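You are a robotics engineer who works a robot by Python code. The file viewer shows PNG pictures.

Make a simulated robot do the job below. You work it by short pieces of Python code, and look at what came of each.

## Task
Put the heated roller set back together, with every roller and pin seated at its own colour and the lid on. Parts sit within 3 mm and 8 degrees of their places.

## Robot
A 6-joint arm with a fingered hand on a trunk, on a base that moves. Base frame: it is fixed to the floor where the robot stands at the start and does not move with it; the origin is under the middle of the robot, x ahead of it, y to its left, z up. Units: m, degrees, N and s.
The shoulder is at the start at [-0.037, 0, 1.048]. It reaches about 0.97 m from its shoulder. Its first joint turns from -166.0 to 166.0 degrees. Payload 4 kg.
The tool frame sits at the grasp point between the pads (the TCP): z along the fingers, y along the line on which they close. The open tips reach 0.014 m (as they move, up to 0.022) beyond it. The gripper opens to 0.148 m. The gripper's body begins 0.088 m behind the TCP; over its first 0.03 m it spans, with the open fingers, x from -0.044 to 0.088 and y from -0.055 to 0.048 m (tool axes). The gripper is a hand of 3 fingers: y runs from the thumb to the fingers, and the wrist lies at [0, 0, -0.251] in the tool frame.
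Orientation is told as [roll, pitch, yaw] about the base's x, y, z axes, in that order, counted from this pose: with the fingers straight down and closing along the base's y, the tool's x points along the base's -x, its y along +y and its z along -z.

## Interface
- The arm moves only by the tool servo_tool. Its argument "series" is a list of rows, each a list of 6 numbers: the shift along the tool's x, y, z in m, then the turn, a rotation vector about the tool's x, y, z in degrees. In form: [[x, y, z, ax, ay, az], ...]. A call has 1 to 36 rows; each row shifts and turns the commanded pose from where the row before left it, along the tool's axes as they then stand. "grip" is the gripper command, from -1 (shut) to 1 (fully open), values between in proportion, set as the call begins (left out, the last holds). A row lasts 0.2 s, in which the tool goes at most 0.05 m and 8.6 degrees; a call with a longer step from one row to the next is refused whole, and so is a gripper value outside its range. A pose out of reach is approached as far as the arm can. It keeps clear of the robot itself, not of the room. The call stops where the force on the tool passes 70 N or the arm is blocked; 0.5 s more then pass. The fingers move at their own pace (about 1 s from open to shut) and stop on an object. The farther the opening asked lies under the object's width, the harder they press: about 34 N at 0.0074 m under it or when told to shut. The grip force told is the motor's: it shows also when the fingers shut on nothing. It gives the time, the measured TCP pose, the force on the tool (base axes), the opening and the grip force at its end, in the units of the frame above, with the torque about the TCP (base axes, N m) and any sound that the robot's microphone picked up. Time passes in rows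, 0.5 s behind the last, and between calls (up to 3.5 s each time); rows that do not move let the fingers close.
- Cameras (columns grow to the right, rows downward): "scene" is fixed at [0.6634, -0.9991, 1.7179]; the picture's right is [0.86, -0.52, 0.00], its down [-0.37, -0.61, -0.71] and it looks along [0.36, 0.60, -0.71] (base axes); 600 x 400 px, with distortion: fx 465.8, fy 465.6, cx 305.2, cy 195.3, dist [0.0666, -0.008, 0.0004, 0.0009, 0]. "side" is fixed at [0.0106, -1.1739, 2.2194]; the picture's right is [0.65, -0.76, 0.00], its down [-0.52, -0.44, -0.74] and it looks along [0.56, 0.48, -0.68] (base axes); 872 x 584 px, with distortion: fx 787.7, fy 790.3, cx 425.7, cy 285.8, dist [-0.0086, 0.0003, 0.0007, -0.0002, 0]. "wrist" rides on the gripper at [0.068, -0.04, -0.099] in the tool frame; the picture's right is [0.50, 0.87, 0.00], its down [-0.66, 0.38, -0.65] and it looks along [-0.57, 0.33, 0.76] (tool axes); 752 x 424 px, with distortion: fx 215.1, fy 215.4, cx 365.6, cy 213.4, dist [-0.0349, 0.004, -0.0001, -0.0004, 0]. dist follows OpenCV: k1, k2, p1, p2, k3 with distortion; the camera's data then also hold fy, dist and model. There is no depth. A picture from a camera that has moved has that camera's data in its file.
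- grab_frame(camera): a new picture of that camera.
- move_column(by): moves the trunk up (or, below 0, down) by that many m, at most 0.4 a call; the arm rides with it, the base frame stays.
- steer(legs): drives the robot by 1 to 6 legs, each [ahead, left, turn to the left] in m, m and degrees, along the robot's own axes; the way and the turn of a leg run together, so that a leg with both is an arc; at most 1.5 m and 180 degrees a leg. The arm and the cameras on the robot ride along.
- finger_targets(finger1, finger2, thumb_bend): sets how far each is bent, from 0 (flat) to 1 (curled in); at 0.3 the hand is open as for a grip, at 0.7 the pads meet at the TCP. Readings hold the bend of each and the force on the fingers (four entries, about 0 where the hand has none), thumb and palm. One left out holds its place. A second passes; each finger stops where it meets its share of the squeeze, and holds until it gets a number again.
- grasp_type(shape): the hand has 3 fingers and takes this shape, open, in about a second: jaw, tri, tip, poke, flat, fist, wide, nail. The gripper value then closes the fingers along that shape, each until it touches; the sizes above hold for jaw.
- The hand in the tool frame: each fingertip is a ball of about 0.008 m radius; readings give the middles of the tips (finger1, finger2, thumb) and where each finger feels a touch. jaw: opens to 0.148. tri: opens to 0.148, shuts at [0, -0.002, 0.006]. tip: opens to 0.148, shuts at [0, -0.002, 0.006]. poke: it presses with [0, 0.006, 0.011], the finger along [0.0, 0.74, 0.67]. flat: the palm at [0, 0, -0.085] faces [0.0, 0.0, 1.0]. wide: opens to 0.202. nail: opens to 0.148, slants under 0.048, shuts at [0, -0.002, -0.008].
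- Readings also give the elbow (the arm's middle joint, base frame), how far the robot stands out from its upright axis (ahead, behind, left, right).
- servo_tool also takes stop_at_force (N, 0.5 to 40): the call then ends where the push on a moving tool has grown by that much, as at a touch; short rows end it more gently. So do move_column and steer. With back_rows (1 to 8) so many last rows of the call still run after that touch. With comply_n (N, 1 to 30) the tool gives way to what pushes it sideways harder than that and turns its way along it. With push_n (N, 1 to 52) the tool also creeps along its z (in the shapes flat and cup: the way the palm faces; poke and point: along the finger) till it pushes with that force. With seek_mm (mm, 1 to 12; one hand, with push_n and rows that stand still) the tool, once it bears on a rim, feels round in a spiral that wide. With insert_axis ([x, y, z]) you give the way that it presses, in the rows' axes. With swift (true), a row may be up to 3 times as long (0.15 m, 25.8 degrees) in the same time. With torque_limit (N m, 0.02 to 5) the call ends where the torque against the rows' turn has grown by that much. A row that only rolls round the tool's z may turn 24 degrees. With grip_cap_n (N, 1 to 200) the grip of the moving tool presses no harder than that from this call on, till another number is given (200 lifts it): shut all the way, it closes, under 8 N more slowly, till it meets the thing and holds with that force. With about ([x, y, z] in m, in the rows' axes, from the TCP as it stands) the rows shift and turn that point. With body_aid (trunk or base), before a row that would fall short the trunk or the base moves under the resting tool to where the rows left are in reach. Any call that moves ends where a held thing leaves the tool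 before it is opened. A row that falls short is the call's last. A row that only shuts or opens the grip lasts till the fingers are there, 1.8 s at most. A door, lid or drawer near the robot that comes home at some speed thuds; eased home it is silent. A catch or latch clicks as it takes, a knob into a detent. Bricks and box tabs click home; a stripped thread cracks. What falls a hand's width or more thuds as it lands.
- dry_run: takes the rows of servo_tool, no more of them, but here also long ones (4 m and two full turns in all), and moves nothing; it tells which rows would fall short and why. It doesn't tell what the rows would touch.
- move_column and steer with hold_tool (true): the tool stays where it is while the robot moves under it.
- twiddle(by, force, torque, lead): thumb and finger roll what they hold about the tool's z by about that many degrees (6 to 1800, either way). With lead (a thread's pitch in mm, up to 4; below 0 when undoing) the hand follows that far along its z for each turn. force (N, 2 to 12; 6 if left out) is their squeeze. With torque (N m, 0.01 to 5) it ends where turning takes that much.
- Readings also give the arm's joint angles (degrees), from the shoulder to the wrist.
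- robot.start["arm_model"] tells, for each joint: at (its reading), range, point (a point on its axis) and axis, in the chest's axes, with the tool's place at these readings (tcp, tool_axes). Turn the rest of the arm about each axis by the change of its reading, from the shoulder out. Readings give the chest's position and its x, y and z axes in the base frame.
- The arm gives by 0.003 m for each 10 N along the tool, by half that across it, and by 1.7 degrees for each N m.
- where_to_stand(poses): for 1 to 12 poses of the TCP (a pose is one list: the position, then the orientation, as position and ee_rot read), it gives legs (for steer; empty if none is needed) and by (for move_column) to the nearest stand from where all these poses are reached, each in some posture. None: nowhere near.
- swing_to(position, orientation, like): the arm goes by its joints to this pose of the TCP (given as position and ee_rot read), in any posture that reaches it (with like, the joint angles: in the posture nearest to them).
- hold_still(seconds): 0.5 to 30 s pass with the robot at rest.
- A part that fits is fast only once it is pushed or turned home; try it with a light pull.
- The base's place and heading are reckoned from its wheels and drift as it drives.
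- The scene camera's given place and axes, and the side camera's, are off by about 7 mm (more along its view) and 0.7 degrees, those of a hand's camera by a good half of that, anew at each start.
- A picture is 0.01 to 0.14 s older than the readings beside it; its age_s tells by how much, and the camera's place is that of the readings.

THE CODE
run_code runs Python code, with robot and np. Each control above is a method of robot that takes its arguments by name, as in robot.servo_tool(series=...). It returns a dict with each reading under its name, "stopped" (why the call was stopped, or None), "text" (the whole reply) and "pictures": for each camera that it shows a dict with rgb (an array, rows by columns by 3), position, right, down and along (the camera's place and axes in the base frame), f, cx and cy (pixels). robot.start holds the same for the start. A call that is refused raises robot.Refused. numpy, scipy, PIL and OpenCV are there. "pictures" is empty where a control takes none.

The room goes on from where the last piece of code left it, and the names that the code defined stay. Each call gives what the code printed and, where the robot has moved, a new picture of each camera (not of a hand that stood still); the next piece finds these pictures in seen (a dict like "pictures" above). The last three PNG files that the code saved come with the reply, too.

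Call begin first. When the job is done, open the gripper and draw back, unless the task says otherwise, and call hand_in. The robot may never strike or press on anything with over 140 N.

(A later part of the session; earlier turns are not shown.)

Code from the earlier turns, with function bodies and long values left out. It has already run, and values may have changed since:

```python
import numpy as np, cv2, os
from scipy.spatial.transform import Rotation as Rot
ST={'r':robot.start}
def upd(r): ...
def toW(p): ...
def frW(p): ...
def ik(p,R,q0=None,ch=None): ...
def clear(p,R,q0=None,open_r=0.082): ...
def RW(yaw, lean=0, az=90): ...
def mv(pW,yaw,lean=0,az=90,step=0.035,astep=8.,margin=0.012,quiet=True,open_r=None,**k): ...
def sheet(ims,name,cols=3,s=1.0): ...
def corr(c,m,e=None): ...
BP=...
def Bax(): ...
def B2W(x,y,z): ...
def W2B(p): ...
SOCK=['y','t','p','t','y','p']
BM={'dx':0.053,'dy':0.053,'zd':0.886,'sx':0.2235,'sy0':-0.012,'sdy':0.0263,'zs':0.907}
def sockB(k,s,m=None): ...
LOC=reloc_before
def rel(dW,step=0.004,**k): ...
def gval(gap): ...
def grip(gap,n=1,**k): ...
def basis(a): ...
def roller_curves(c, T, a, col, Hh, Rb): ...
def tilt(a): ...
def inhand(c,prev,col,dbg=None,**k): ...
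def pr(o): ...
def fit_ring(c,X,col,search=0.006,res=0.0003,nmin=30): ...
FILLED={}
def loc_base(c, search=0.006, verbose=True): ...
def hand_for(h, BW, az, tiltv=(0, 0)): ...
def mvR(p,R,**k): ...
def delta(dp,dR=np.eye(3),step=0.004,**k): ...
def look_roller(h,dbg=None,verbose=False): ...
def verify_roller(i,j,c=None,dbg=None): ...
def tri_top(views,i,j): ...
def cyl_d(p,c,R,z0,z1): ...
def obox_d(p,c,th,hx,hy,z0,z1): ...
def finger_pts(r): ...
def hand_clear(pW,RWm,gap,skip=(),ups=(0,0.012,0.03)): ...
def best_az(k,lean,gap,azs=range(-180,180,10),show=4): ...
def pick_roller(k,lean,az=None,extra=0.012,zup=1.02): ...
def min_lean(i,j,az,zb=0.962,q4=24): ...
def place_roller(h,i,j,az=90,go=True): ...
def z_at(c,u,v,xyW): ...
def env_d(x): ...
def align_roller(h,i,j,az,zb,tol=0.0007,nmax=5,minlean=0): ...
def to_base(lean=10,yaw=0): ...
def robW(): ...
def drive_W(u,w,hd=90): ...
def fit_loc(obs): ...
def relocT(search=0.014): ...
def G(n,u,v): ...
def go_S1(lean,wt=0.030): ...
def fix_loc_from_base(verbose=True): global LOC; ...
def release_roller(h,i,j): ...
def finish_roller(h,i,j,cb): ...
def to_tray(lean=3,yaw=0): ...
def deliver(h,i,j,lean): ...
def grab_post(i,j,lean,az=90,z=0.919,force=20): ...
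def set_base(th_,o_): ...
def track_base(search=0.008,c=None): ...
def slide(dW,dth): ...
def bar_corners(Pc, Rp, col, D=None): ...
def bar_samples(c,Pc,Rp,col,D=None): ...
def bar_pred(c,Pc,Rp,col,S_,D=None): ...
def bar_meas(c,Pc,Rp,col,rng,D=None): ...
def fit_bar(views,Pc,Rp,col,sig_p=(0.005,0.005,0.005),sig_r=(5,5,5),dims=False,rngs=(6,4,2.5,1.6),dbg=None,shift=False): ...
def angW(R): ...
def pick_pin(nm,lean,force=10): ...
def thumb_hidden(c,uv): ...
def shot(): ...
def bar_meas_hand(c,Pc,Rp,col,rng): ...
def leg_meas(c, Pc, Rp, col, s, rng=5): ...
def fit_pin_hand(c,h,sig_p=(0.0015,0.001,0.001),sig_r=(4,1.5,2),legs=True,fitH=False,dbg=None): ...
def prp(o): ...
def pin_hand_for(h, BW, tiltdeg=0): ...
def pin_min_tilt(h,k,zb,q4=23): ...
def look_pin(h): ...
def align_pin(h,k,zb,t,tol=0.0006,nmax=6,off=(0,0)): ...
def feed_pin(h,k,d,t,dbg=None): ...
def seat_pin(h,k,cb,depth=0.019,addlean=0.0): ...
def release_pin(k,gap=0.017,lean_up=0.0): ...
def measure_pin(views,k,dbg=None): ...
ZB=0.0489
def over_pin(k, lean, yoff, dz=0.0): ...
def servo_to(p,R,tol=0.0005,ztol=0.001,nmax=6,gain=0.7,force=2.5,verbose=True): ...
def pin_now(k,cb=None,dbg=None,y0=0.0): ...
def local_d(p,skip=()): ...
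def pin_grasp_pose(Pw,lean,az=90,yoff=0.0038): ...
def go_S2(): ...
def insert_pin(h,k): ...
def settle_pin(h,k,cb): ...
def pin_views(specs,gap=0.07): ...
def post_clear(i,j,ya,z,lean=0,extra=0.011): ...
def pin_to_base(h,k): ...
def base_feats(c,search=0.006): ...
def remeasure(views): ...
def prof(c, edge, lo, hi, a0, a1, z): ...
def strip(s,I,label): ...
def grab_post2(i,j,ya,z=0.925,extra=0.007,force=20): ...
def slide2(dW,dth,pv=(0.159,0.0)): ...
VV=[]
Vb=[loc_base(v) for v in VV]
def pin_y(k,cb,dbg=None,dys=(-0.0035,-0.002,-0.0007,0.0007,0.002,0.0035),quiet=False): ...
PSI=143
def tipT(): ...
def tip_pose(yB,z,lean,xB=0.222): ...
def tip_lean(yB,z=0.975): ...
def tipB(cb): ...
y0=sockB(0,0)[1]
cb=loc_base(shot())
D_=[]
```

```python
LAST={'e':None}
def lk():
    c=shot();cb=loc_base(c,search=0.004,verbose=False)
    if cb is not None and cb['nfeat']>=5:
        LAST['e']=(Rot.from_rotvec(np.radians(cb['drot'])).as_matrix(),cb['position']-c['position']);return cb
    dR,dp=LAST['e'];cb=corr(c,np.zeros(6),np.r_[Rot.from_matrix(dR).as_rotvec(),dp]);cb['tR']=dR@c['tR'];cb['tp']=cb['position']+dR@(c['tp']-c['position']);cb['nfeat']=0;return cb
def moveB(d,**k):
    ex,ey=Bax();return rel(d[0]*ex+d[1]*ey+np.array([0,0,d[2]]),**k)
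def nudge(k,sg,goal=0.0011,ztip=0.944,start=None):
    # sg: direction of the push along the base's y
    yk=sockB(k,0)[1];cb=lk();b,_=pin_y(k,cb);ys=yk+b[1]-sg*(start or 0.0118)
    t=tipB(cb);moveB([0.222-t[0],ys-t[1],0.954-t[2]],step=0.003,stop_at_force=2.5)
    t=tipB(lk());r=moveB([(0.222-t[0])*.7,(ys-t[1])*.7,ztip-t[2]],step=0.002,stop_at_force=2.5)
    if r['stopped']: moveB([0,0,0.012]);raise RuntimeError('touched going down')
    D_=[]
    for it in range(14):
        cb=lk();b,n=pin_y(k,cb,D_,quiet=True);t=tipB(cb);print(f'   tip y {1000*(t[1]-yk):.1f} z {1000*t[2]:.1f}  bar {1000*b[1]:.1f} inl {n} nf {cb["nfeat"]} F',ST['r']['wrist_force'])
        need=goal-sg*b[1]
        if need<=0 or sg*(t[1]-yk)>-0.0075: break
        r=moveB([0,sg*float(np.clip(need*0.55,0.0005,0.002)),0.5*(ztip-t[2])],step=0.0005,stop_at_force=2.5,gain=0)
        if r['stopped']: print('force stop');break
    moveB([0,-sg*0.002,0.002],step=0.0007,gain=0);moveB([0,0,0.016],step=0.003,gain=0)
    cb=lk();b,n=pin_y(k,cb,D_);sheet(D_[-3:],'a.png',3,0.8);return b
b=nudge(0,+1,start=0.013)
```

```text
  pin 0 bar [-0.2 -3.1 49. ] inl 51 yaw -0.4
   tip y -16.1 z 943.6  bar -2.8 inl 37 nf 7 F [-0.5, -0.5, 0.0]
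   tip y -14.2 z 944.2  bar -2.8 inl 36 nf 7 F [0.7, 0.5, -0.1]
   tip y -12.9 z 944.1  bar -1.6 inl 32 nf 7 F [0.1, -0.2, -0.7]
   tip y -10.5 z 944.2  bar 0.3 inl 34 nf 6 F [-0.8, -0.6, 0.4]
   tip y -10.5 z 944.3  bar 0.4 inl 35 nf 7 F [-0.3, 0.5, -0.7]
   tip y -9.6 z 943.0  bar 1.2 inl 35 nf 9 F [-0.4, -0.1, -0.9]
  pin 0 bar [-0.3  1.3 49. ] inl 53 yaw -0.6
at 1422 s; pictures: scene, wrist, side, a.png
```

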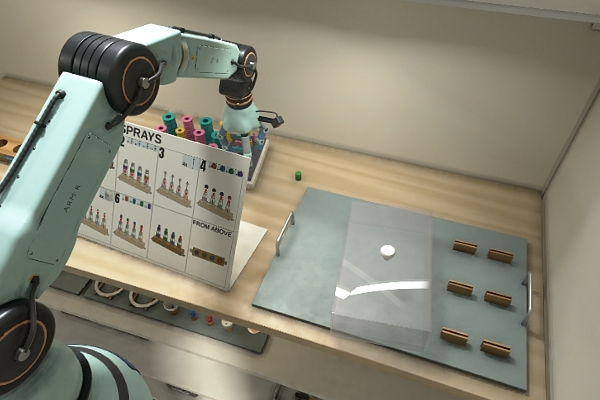

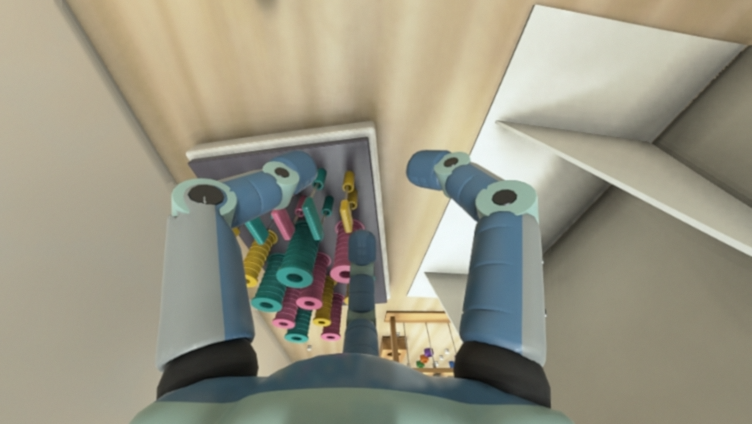

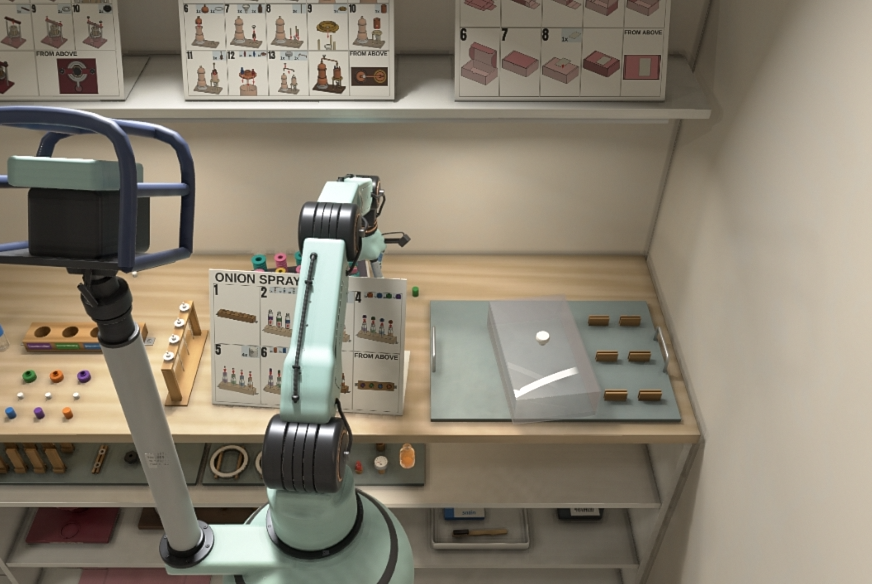

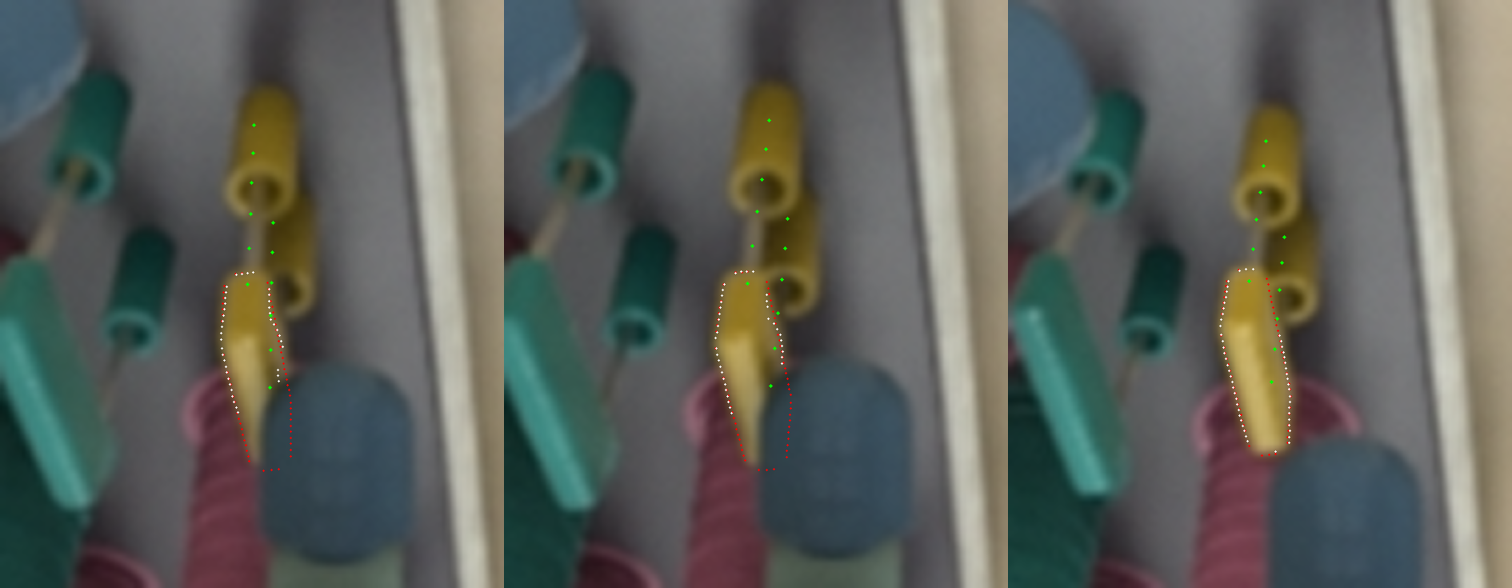

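```python
upd(robot.hold_still(seconds=15));pin_y(0,lk())
def nudge_back(k):
    yk=sockB(k,0)[1];ln=tip_lean(yk+0.016,0.968)[0]
    mvR(*tip_pose(yk+0.0153,0.966,ln),step=0.012);return nudge(k,-1)
nudge_back(1);nudge_back(2);cb=lk();pin_y(1,cb);pin_y(0,cb);
```

```text
pin 0 bar [-0.2  1.3 49. ] inl 53 yaw -0.4
  pin 1 bar [-0.2  3.5 48.8] inl 62 yaw -0.2
   tip y 15.3 z 945.6  bar 3.4 inl 59 nf 12 F [0.9, -0.2, -0.2]
   tip y 12.9 z 943.8  bar 1.7 inl 53 nf 11 F [0.8, -0.5, 0.3]
   tip y 13.4 z 943.8  bar 2.4 inl 45 nf 12 F [-0.2, 0.4, -1.0]
   tip y 10.3 z 944.0  bar -0.6 inl 62 nf 11 F [0.1, 0.2, 0.2]
   tip y 9.1 z 944.0  bar -1.7 inl 72 nf 11 F [-0.9, -0.2, -0.1]
  pin 1 bar [-0.1 -1.6 49. ] inl 79 yaw 0.8
  pin 2 bar [-0.2  3.7 48.9] inl 56 yaw -0.1
   tip y 16.6 z 944.6  bar 3.5 inl 69 nf 14 F [-0.1, 0.4, -0.3]
   tip y 13.4 z 943.0  bar 2.1 inl 54 nf 12 F [0.3, -0.1, 0.9]
   tip y 11.8 z 943.7  bar 0.8 inl 56 nf 12 F [0.7, 0.3, 1.0]
   tip y 9.8 z 944.4  bar -0.8 inl 55 nf 12 F [0.6, 0.2, -0.5]
   tip y 10.4 z 945.0  bar -0.8 inl 60 nf 12 F [-0.5, 0.0, 1.3]
   tip y 10.1 z 944.0  bar -1.0 inl 55 nf 15 F [1.0, -0.6, 0.1]
   tip y 9.3 z 943.9  bar -1.2 inl 54 nf 12 F [-0.1, -0.4, 0.6]
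  pin 2 bar [-0.  -1.3 49.1] inl 64 yaw -1.5
  pin 1 bar [-0.4 -1.7 48.9] inl 58 yaw 0.6
  pin 0 bar [ 0.   1.2 48.9] inl 41 yaw 0.4
at 1460 s; pictures: scene, wrist, side, a.png
```

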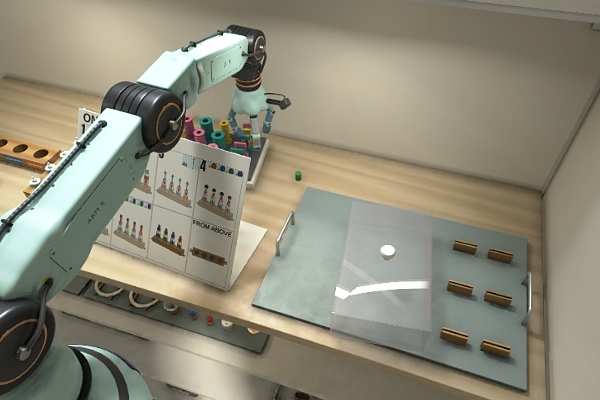

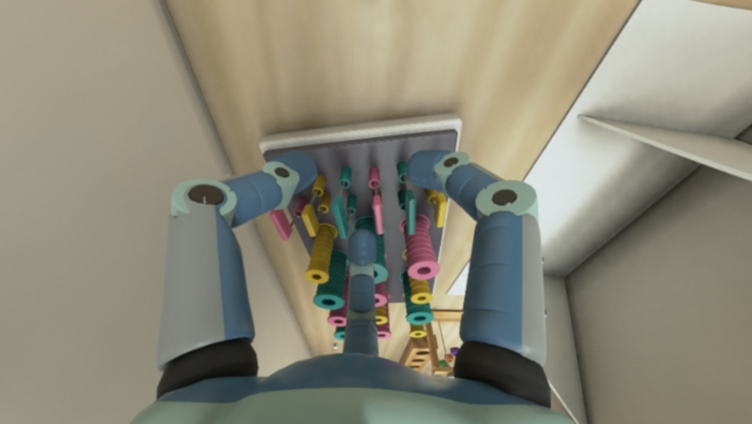

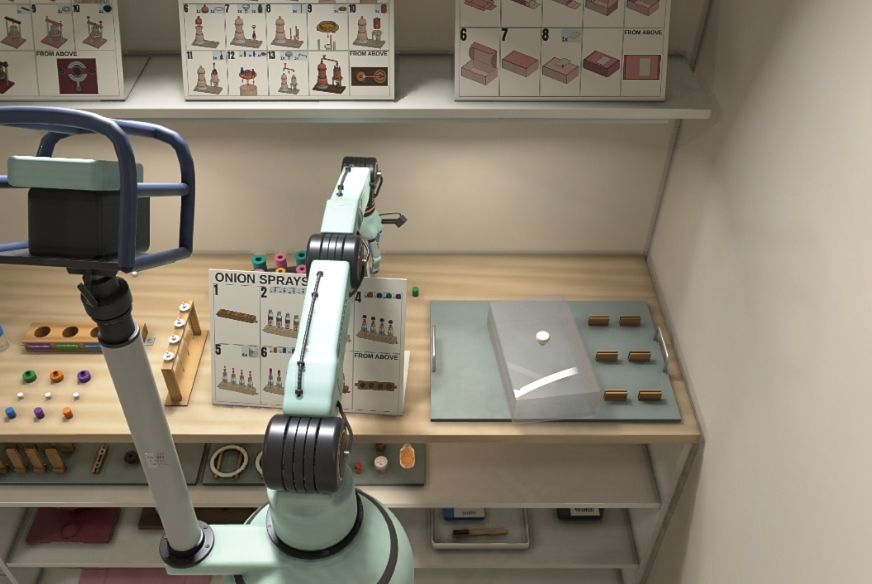

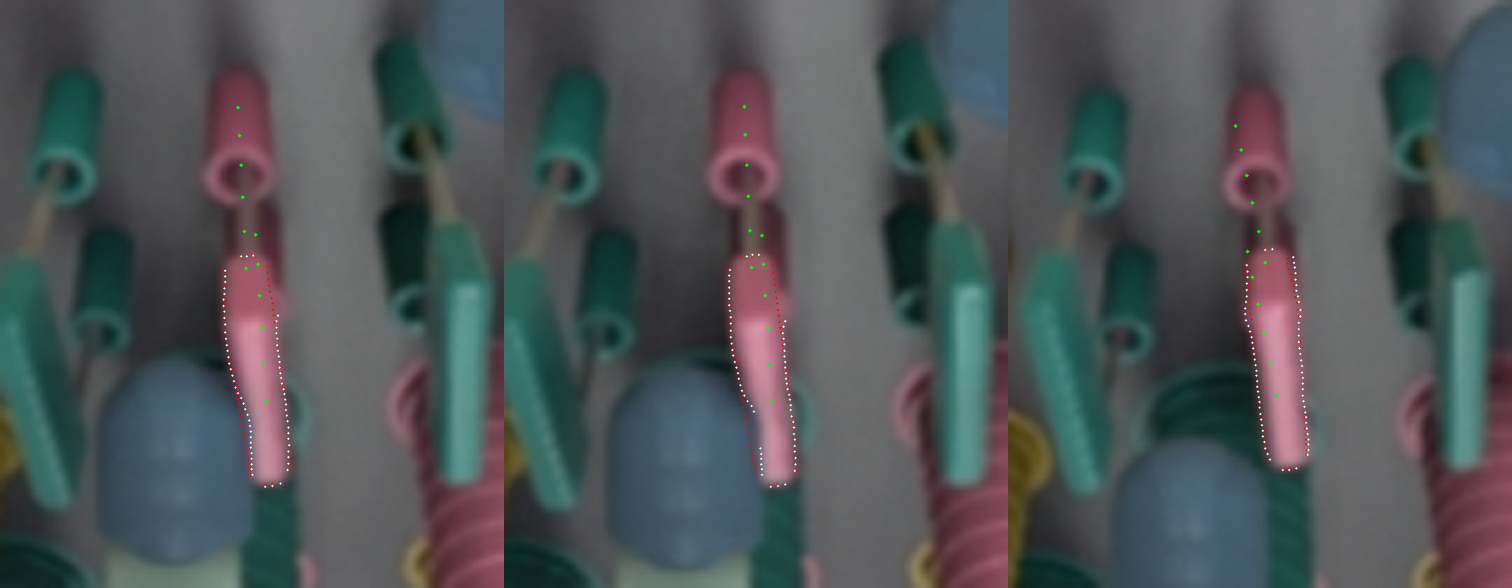

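```python
for k in(3,4,5): nudge_back(k)
cb=lk()
for k in(5,4,3): pin_y(k,cb)
```

```text
pin 3 bar [-0.1  3.8 48.8] inl 62 yaw -0.9
   tip y 16.0 z 943.9  bar 3.6 inl 59 nf 12 F [0.6, -1.0, -1.0]
   tip y 13.5 z 943.4  bar 2.5 inl 46 nf 14 F [0.3, 0.8, -0.2]
   tip y 12.4 z 944.7  bar 1.2 inl 36 nf 16 F [0.3, 0.3, 0.3]
   tip y 11.1 z 943.7  bar -0.4 inl 40 nf 14 F [0.1, 0.7, -0.6]
   tip y 10.0 z 944.3  bar -1.0 inl 39 nf 12 F [-0.7, -0.6, 0.5]
   tip y 9.9 z 944.1  bar -1.3 inl 38 nf 11 F [-0.4, -0.6, -0.8]
  pin 3 bar [-0.1 -0.6 49. ] inl 50 yaw -0.1
  pin 4 bar [-0.2  3.5 48.9] inl 38 yaw -0.8
   tip y 15.2 z 944.5  bar 3.3 inl 50 nf 7 F [-0.6, -0.2, 0.1]
   tip y 13.7 z 943.8  bar 2.2 inl 43 nf 6 F [-0.6, -0.1, -0.8]
   tip y 11.5 z 943.9  bar 0.4 inl 40 nf 7 F [-0.4, 0.7, -0.3]
   tip y 10.7 z 943.9  bar -0.3 inl 35 nf 7 F [-0.2, 0.1, -0.2]
   tip y 9.5 z 943.7  bar -1.0 inl 32 nf 7 F [0.2, -0.1, 0.8]
   tip y 9.6 z 943.7  bar -0.9 inl 34 nf 7 F [-0.1, 0.0, -0.3]
   tip y 8.4 z 944.0  bar -1.8 inl 36 nf 9 F [-0.5, -0.5, -0.9]
  pin 4 bar [-0.3 -1.9 48.9] inl 36 yaw -1.1
  pin 5 bar [ 0.1  3.8 48.9] inl 74 yaw 0.2
   tip y 15.0 z 943.8  bar 3.4 inl 77 nf 7 F [-0.5, -0.1, 0.5]
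   tip y 13.2 z 943.6  bar 1.7 inl 66 nf 9 F [0.5, 0.8, -0.4]
   tip y 10.7 z 943.5  bar -0.9 inl 74 nf 9 F [-0.2, 0.3, -0.3]
   tip y 11.0 z 944.6  bar -0.9 inl 74 nf 9 F [-0.2, 0.8, 0.8]
   tip y 11.0 z 944.6  bar -0.9 inl 73 nf 10 F [0.9, -0.4, 0.1]
   tip y 10.1 z 943.5  bar -1.1 inl 68 nf 11 F [0.3, -0.7, 1.0]
  pin 5 bar [-0.1 -0.8 48.9] inl 66 yaw -0.0
  pin 5 bar [-0.1 -0.8 49. ] inl 66 yaw 0.2
  pin 4 bar [-0.1 -1.9 49.1] inl 46 yaw -0.2
  pin 3 bar [-0.1 -1.5 48.9] inl 20 yaw 2.4
at 1493 s; pictures: scene, wrist, side, a.png
```

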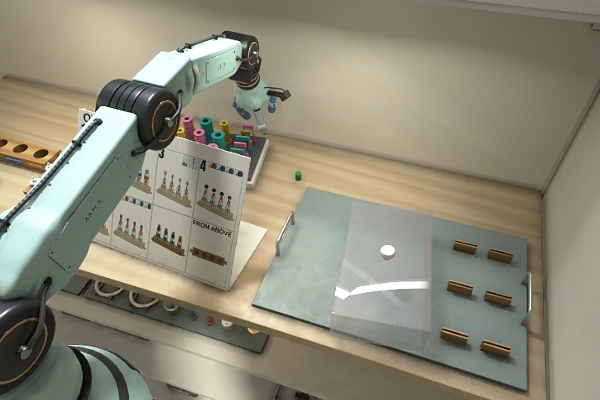

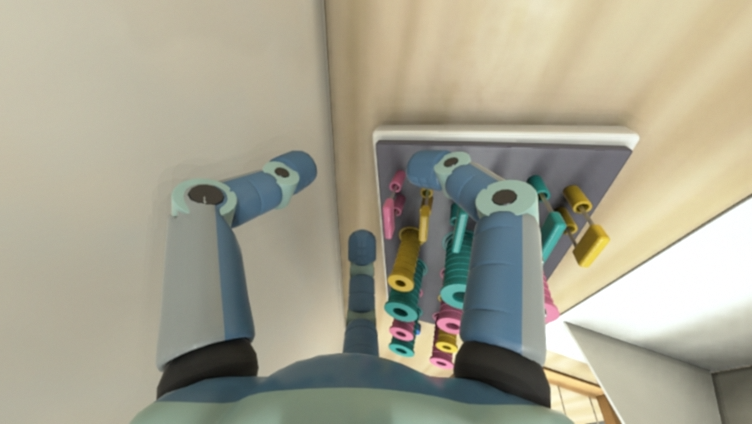

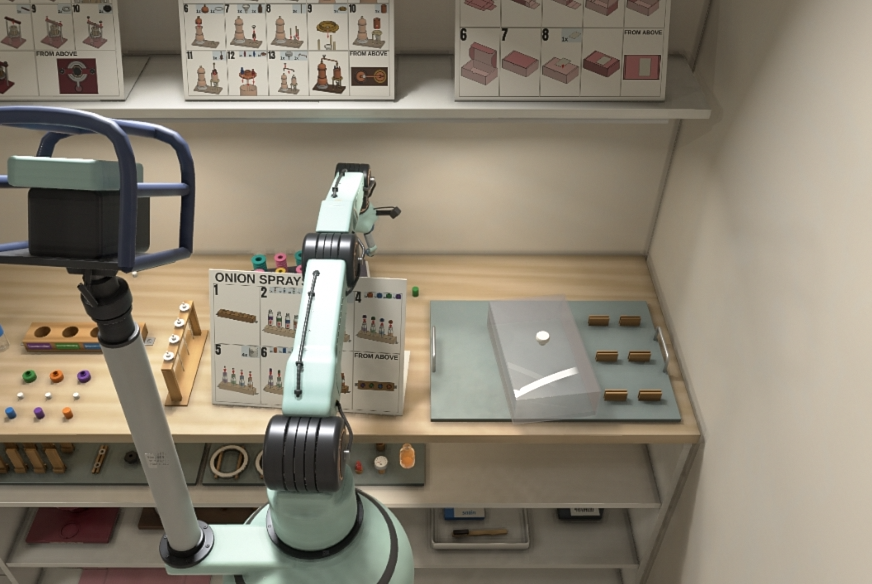

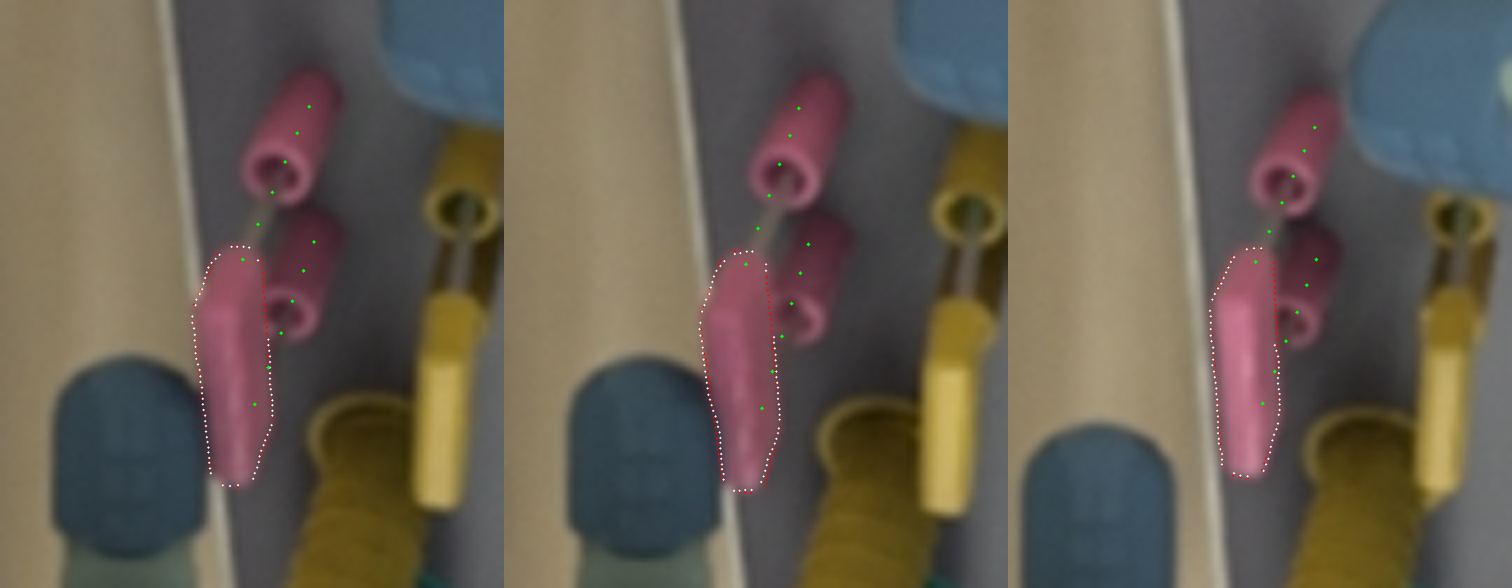

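```python
nudge(5,-1,goal=0.0015,start=0.0125)
moveB([0,0,0.006],step=0.003)
for yy,ln in((0.078,10),(0.05,4),(0.02,1)):
    mvR(*tip_pose(yy,0.972,ln),step=0.012);cb=lk();print('view',yy,cb['nfeat'])
    for k in range(6):
        if abs(sockB(k,0)[1]-yy)<0.045: pin_y(k,cb)
```

```text
pin 5 bar [-0.1 -0.8 48.9] inl 66 yaw -0.1
   tip y 10.6 z 944.0  bar -1.0 inl 73 nf 10 F [0.2, 0.0, 0.5]
   tip y 10.6 z 944.1  bar -1.1 inl 74 nf 12 F [0.2, 0.4, 0.2]
   tip y 10.6 z 944.1  bar -1.1 inl 74 nf 11 F [-0.5, -0.3, 0.2]
   tip y 9.9 z 944.3  bar -1.2 inl 63 nf 10 F [0.6, 0.7, 0.5]
   tip y 9.7 z 944.0  bar -1.4 inl 66 nf 10 F [0.2, -0.3, 0.2]
   tip y 9.7 z 944.1  bar -1.3 inl 62 nf 8 F [-0.6, 1.5, 0.1]
   tip y 8.6 z 943.0  bar -2.4 inl 59 nf 9 F [-0.2, 0.6, -0.1]
  pin 5 bar [ 0.  -2.2 49. ] inl 64 yaw -0.2
view 0.078 11
  pin 2 bar [-0.  -1.4 48.9] inl 62 yaw -0.4
  pin 3 bar [-0.2 -0.6 48.9] inl 52 yaw -0.5
  pin 4 bar [-0.1 -1.8 49.1] inl 35 yaw -1.3
  pin 5 bar [ 0.2 -2.2 49. ] inl 45 yaw -0.2
view 0.05 13
  pin 1 bar [-0.1 -1.8 49. ] inl 53 yaw -0.2
  pin 2 bar [-0.1 -1.3 48.9] inl 58 yaw -0.0
  pin 3 bar [-0.1 -0.3 49.2] inl 56 yaw -1.0
  pin 4 bar [-0.  -1.8 48.9] inl 18 yaw -0.6
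view 0.02 11
  pin 0 bar [-0.1  1.2 48.9] inl 58 yaw 0.1
  pin 1 bar [-0.2 -1.5 48.9] inl 75 yaw 0.0
  pin 2 bar [-0.2 -1.2 48.9] inl 54 yaw -0.2
at 1506 s; pictures: scene, wrist, side, a.png
```

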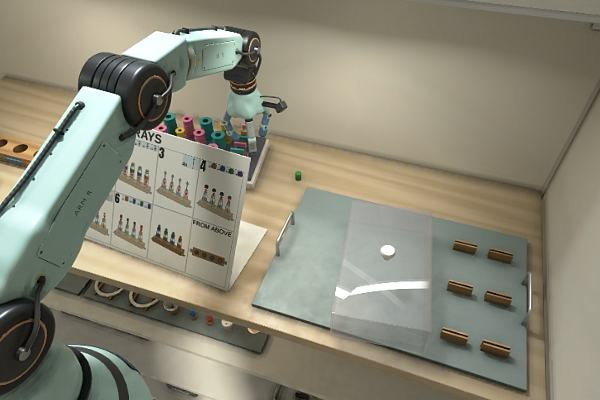

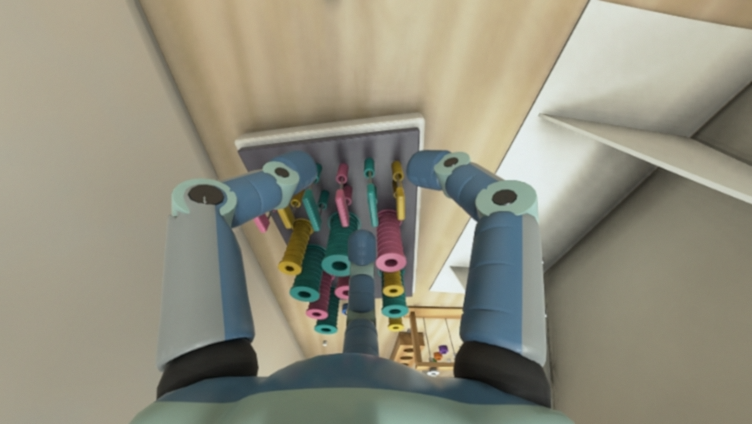

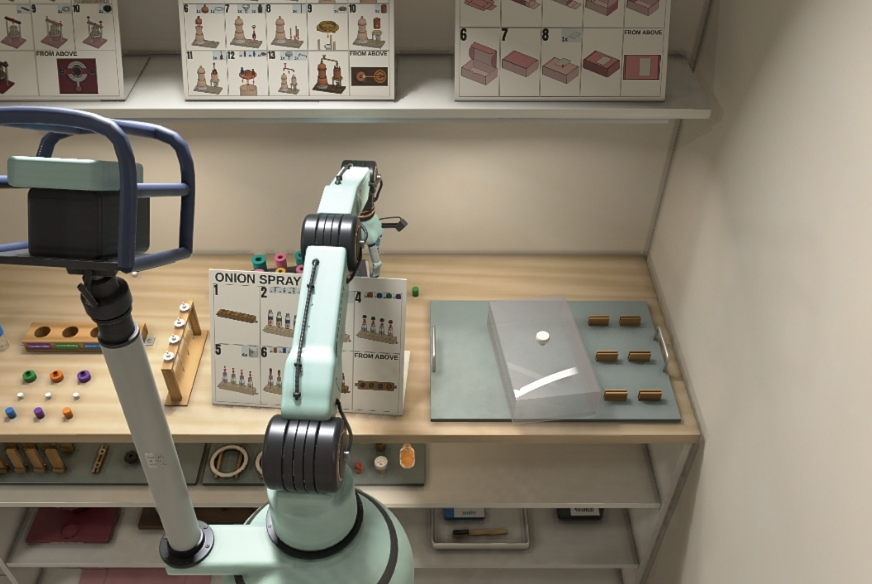

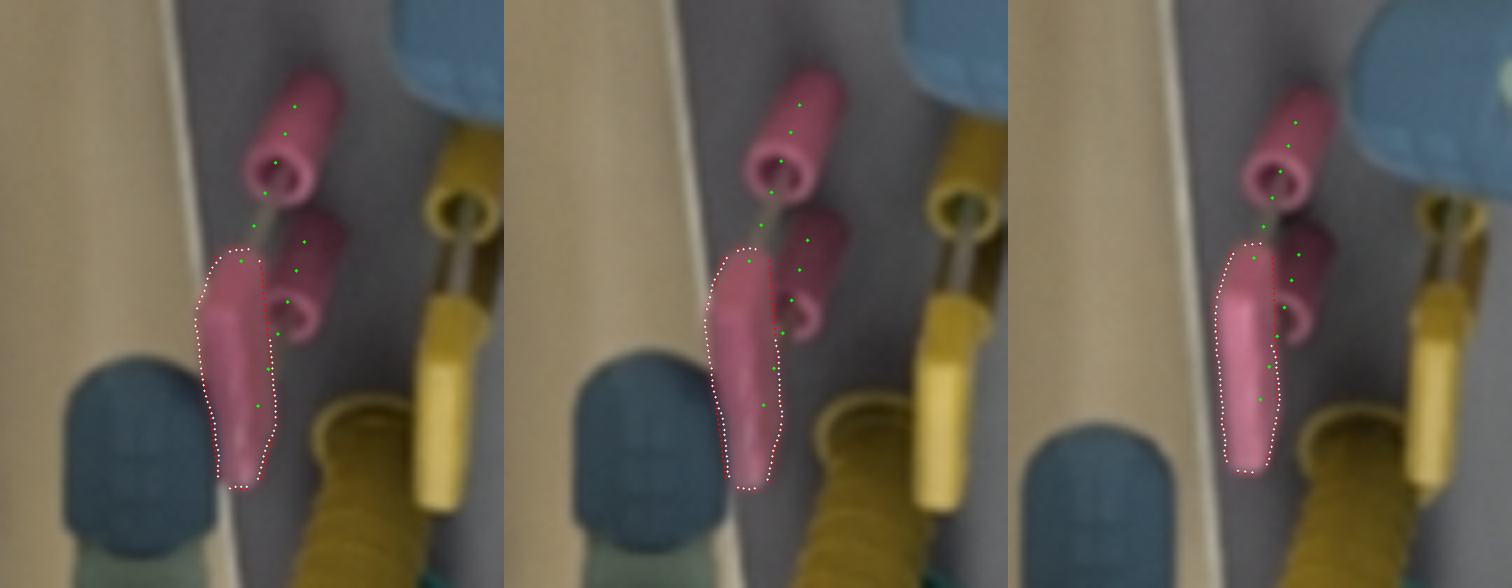

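```python
yk=sockB(3,0)[1];ln=tip_lean(yk+0.012,0.968)[0];mvR(*tip_pose(yk+0.011,0.966,ln),step=0.012)
nudge(3,-1,goal=0.0017,ztip=0.9455,start=0.011)
cb=lk()
for k in(2,3,4,5): pin_y(k,cb)
```

```text
pin 3 bar [-0.2 -0.8 48.9] inl 48 yaw -0.6
   tip y 10.5 z 945.7  bar -1.0 inl 48 nf 14 F [-0.6, -0.4, 0.6]
   tip y 9.6 z 945.8  bar -1.5 inl 39 nf 15 F [-0.3, -0.1, 0.3]
   tip y 9.4 z 945.5  bar -1.4 inl 37 nf 14 F [0.6, 0.1, -0.2]
   tip y 9.4 z 945.5  bar -1.5 inl 35 nf 14 F [-0.3, -0.6, -0.3]
   tip y 8.0 z 945.6  bar -2.7 inl 34 nf 14 F [0.9, 0.2, 0.7]
  pin 3 bar [-0.3 -1.9 48.9] inl 50 yaw 0.0
  pin 2 bar [-0.  -1.5 48.9] inl 60 yaw -0.3
  pin 3 bar [-0.2 -2.  48.9] inl 50 yaw -0.0
  pin 4 bar [-0.2 -1.7 49.1] inl 31 yaw -1.9
  pin 5 bar [ 0.1 -2.2 48.9] inl 43 yaw -0.1
at 1516 s; pictures: scene, wrist, side, a.png
```

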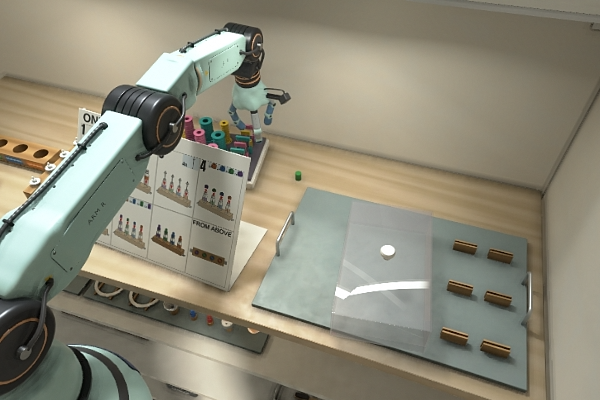

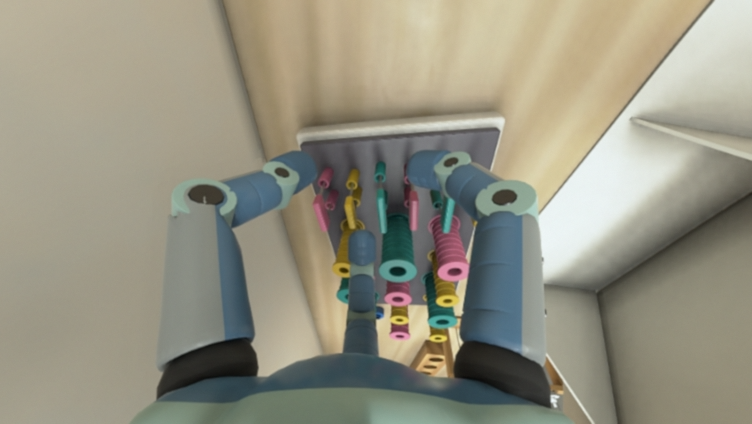

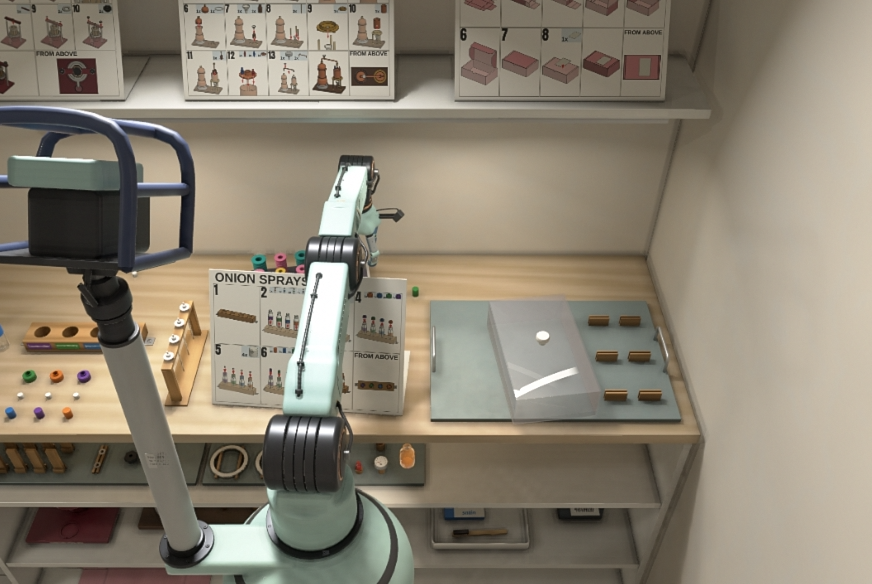

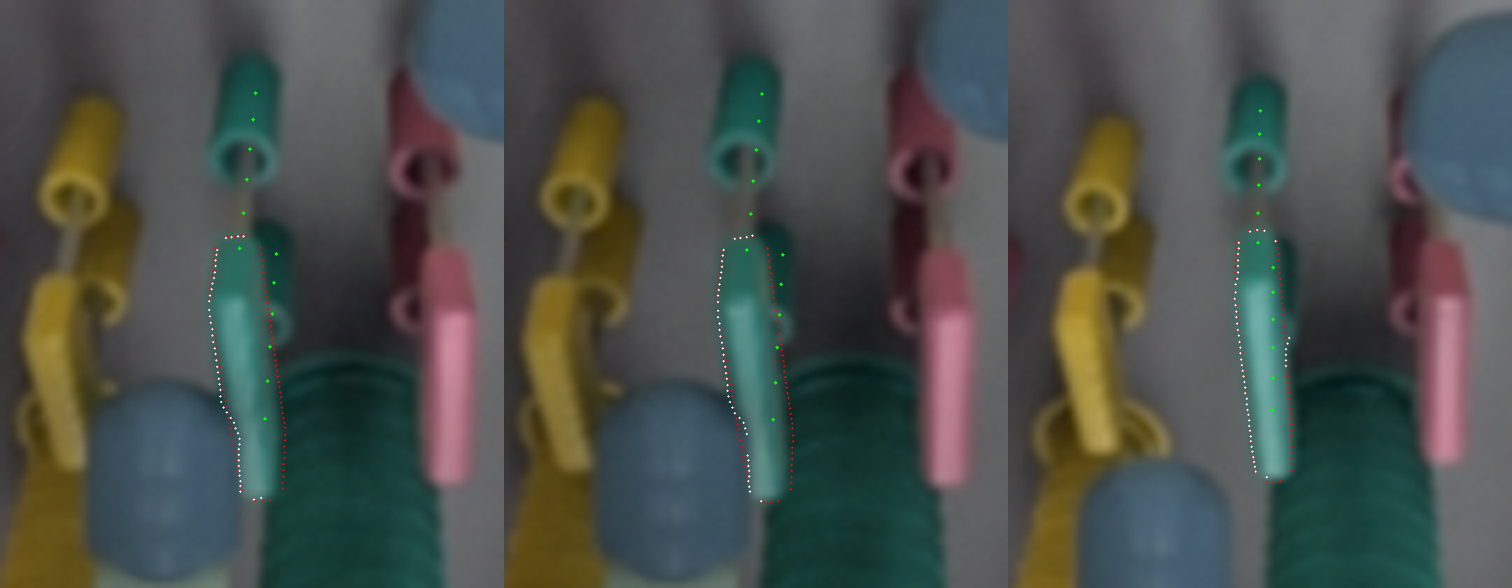

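```python
moveB([0,-0.01,0.03],step=0.01);mv((0.78,0.69,1.03),90,2,90);mv((0.80,0.68,1.03),20,2,90);fix_loc_from_base();grip(0.10);mv((0.96,0.66,1.04),0,2,90);VL=[]
for (u,w,z,yaw) in [(1.02,0.62,1.04,-70),(1.03,0.50,1.04,-22),(1.06,0.37,1.05,10),(1.17,0.36,1.06,68),(1.16,0.48,1.08,68),(1.20,0.47,1.06,130)]:
    try: mv((u,w,z),yaw,0,90);VL.append(shot());print(ST['r']['joint angles'])
    except RuntimeError as e: print(u,w,e)
sheet([v['rgb'] for v in VL],'a.png',2,1.25)
```

```text
base fit 9 / 9 med px 0.15 shift mm [-0.7  0.2  0.1] rot [ 0.01 -0.01 -0.13]
 robot [ 0.71    0.026  91.0121]
[28.5, 52.9, 0.0, 49.4, 1.7, 74.4, 42.4]
[35.2, 35.2, 0.0, 82.9, 2.7, 58.6, -13.4]
[46.8, 23.8, 0.0, 102.4, 3.7, 51.2, -58.0]
[55.0, 34.2, 0.0, 83.1, 3.3, 60.8, -123.4]
[45.8, 44.5, 0.0, 59.8, 2.7, 72.9, -113.7]
1.2 0.47 unsafe (0.129, 'fore', 'shelf') ikerr 0.0000 jump True q [  48.8684   50.1117    0.       52.9206    2.9711   74.4889 -178.5939]
at 1537 s; pictures: scene, wrist, side, a.png
```

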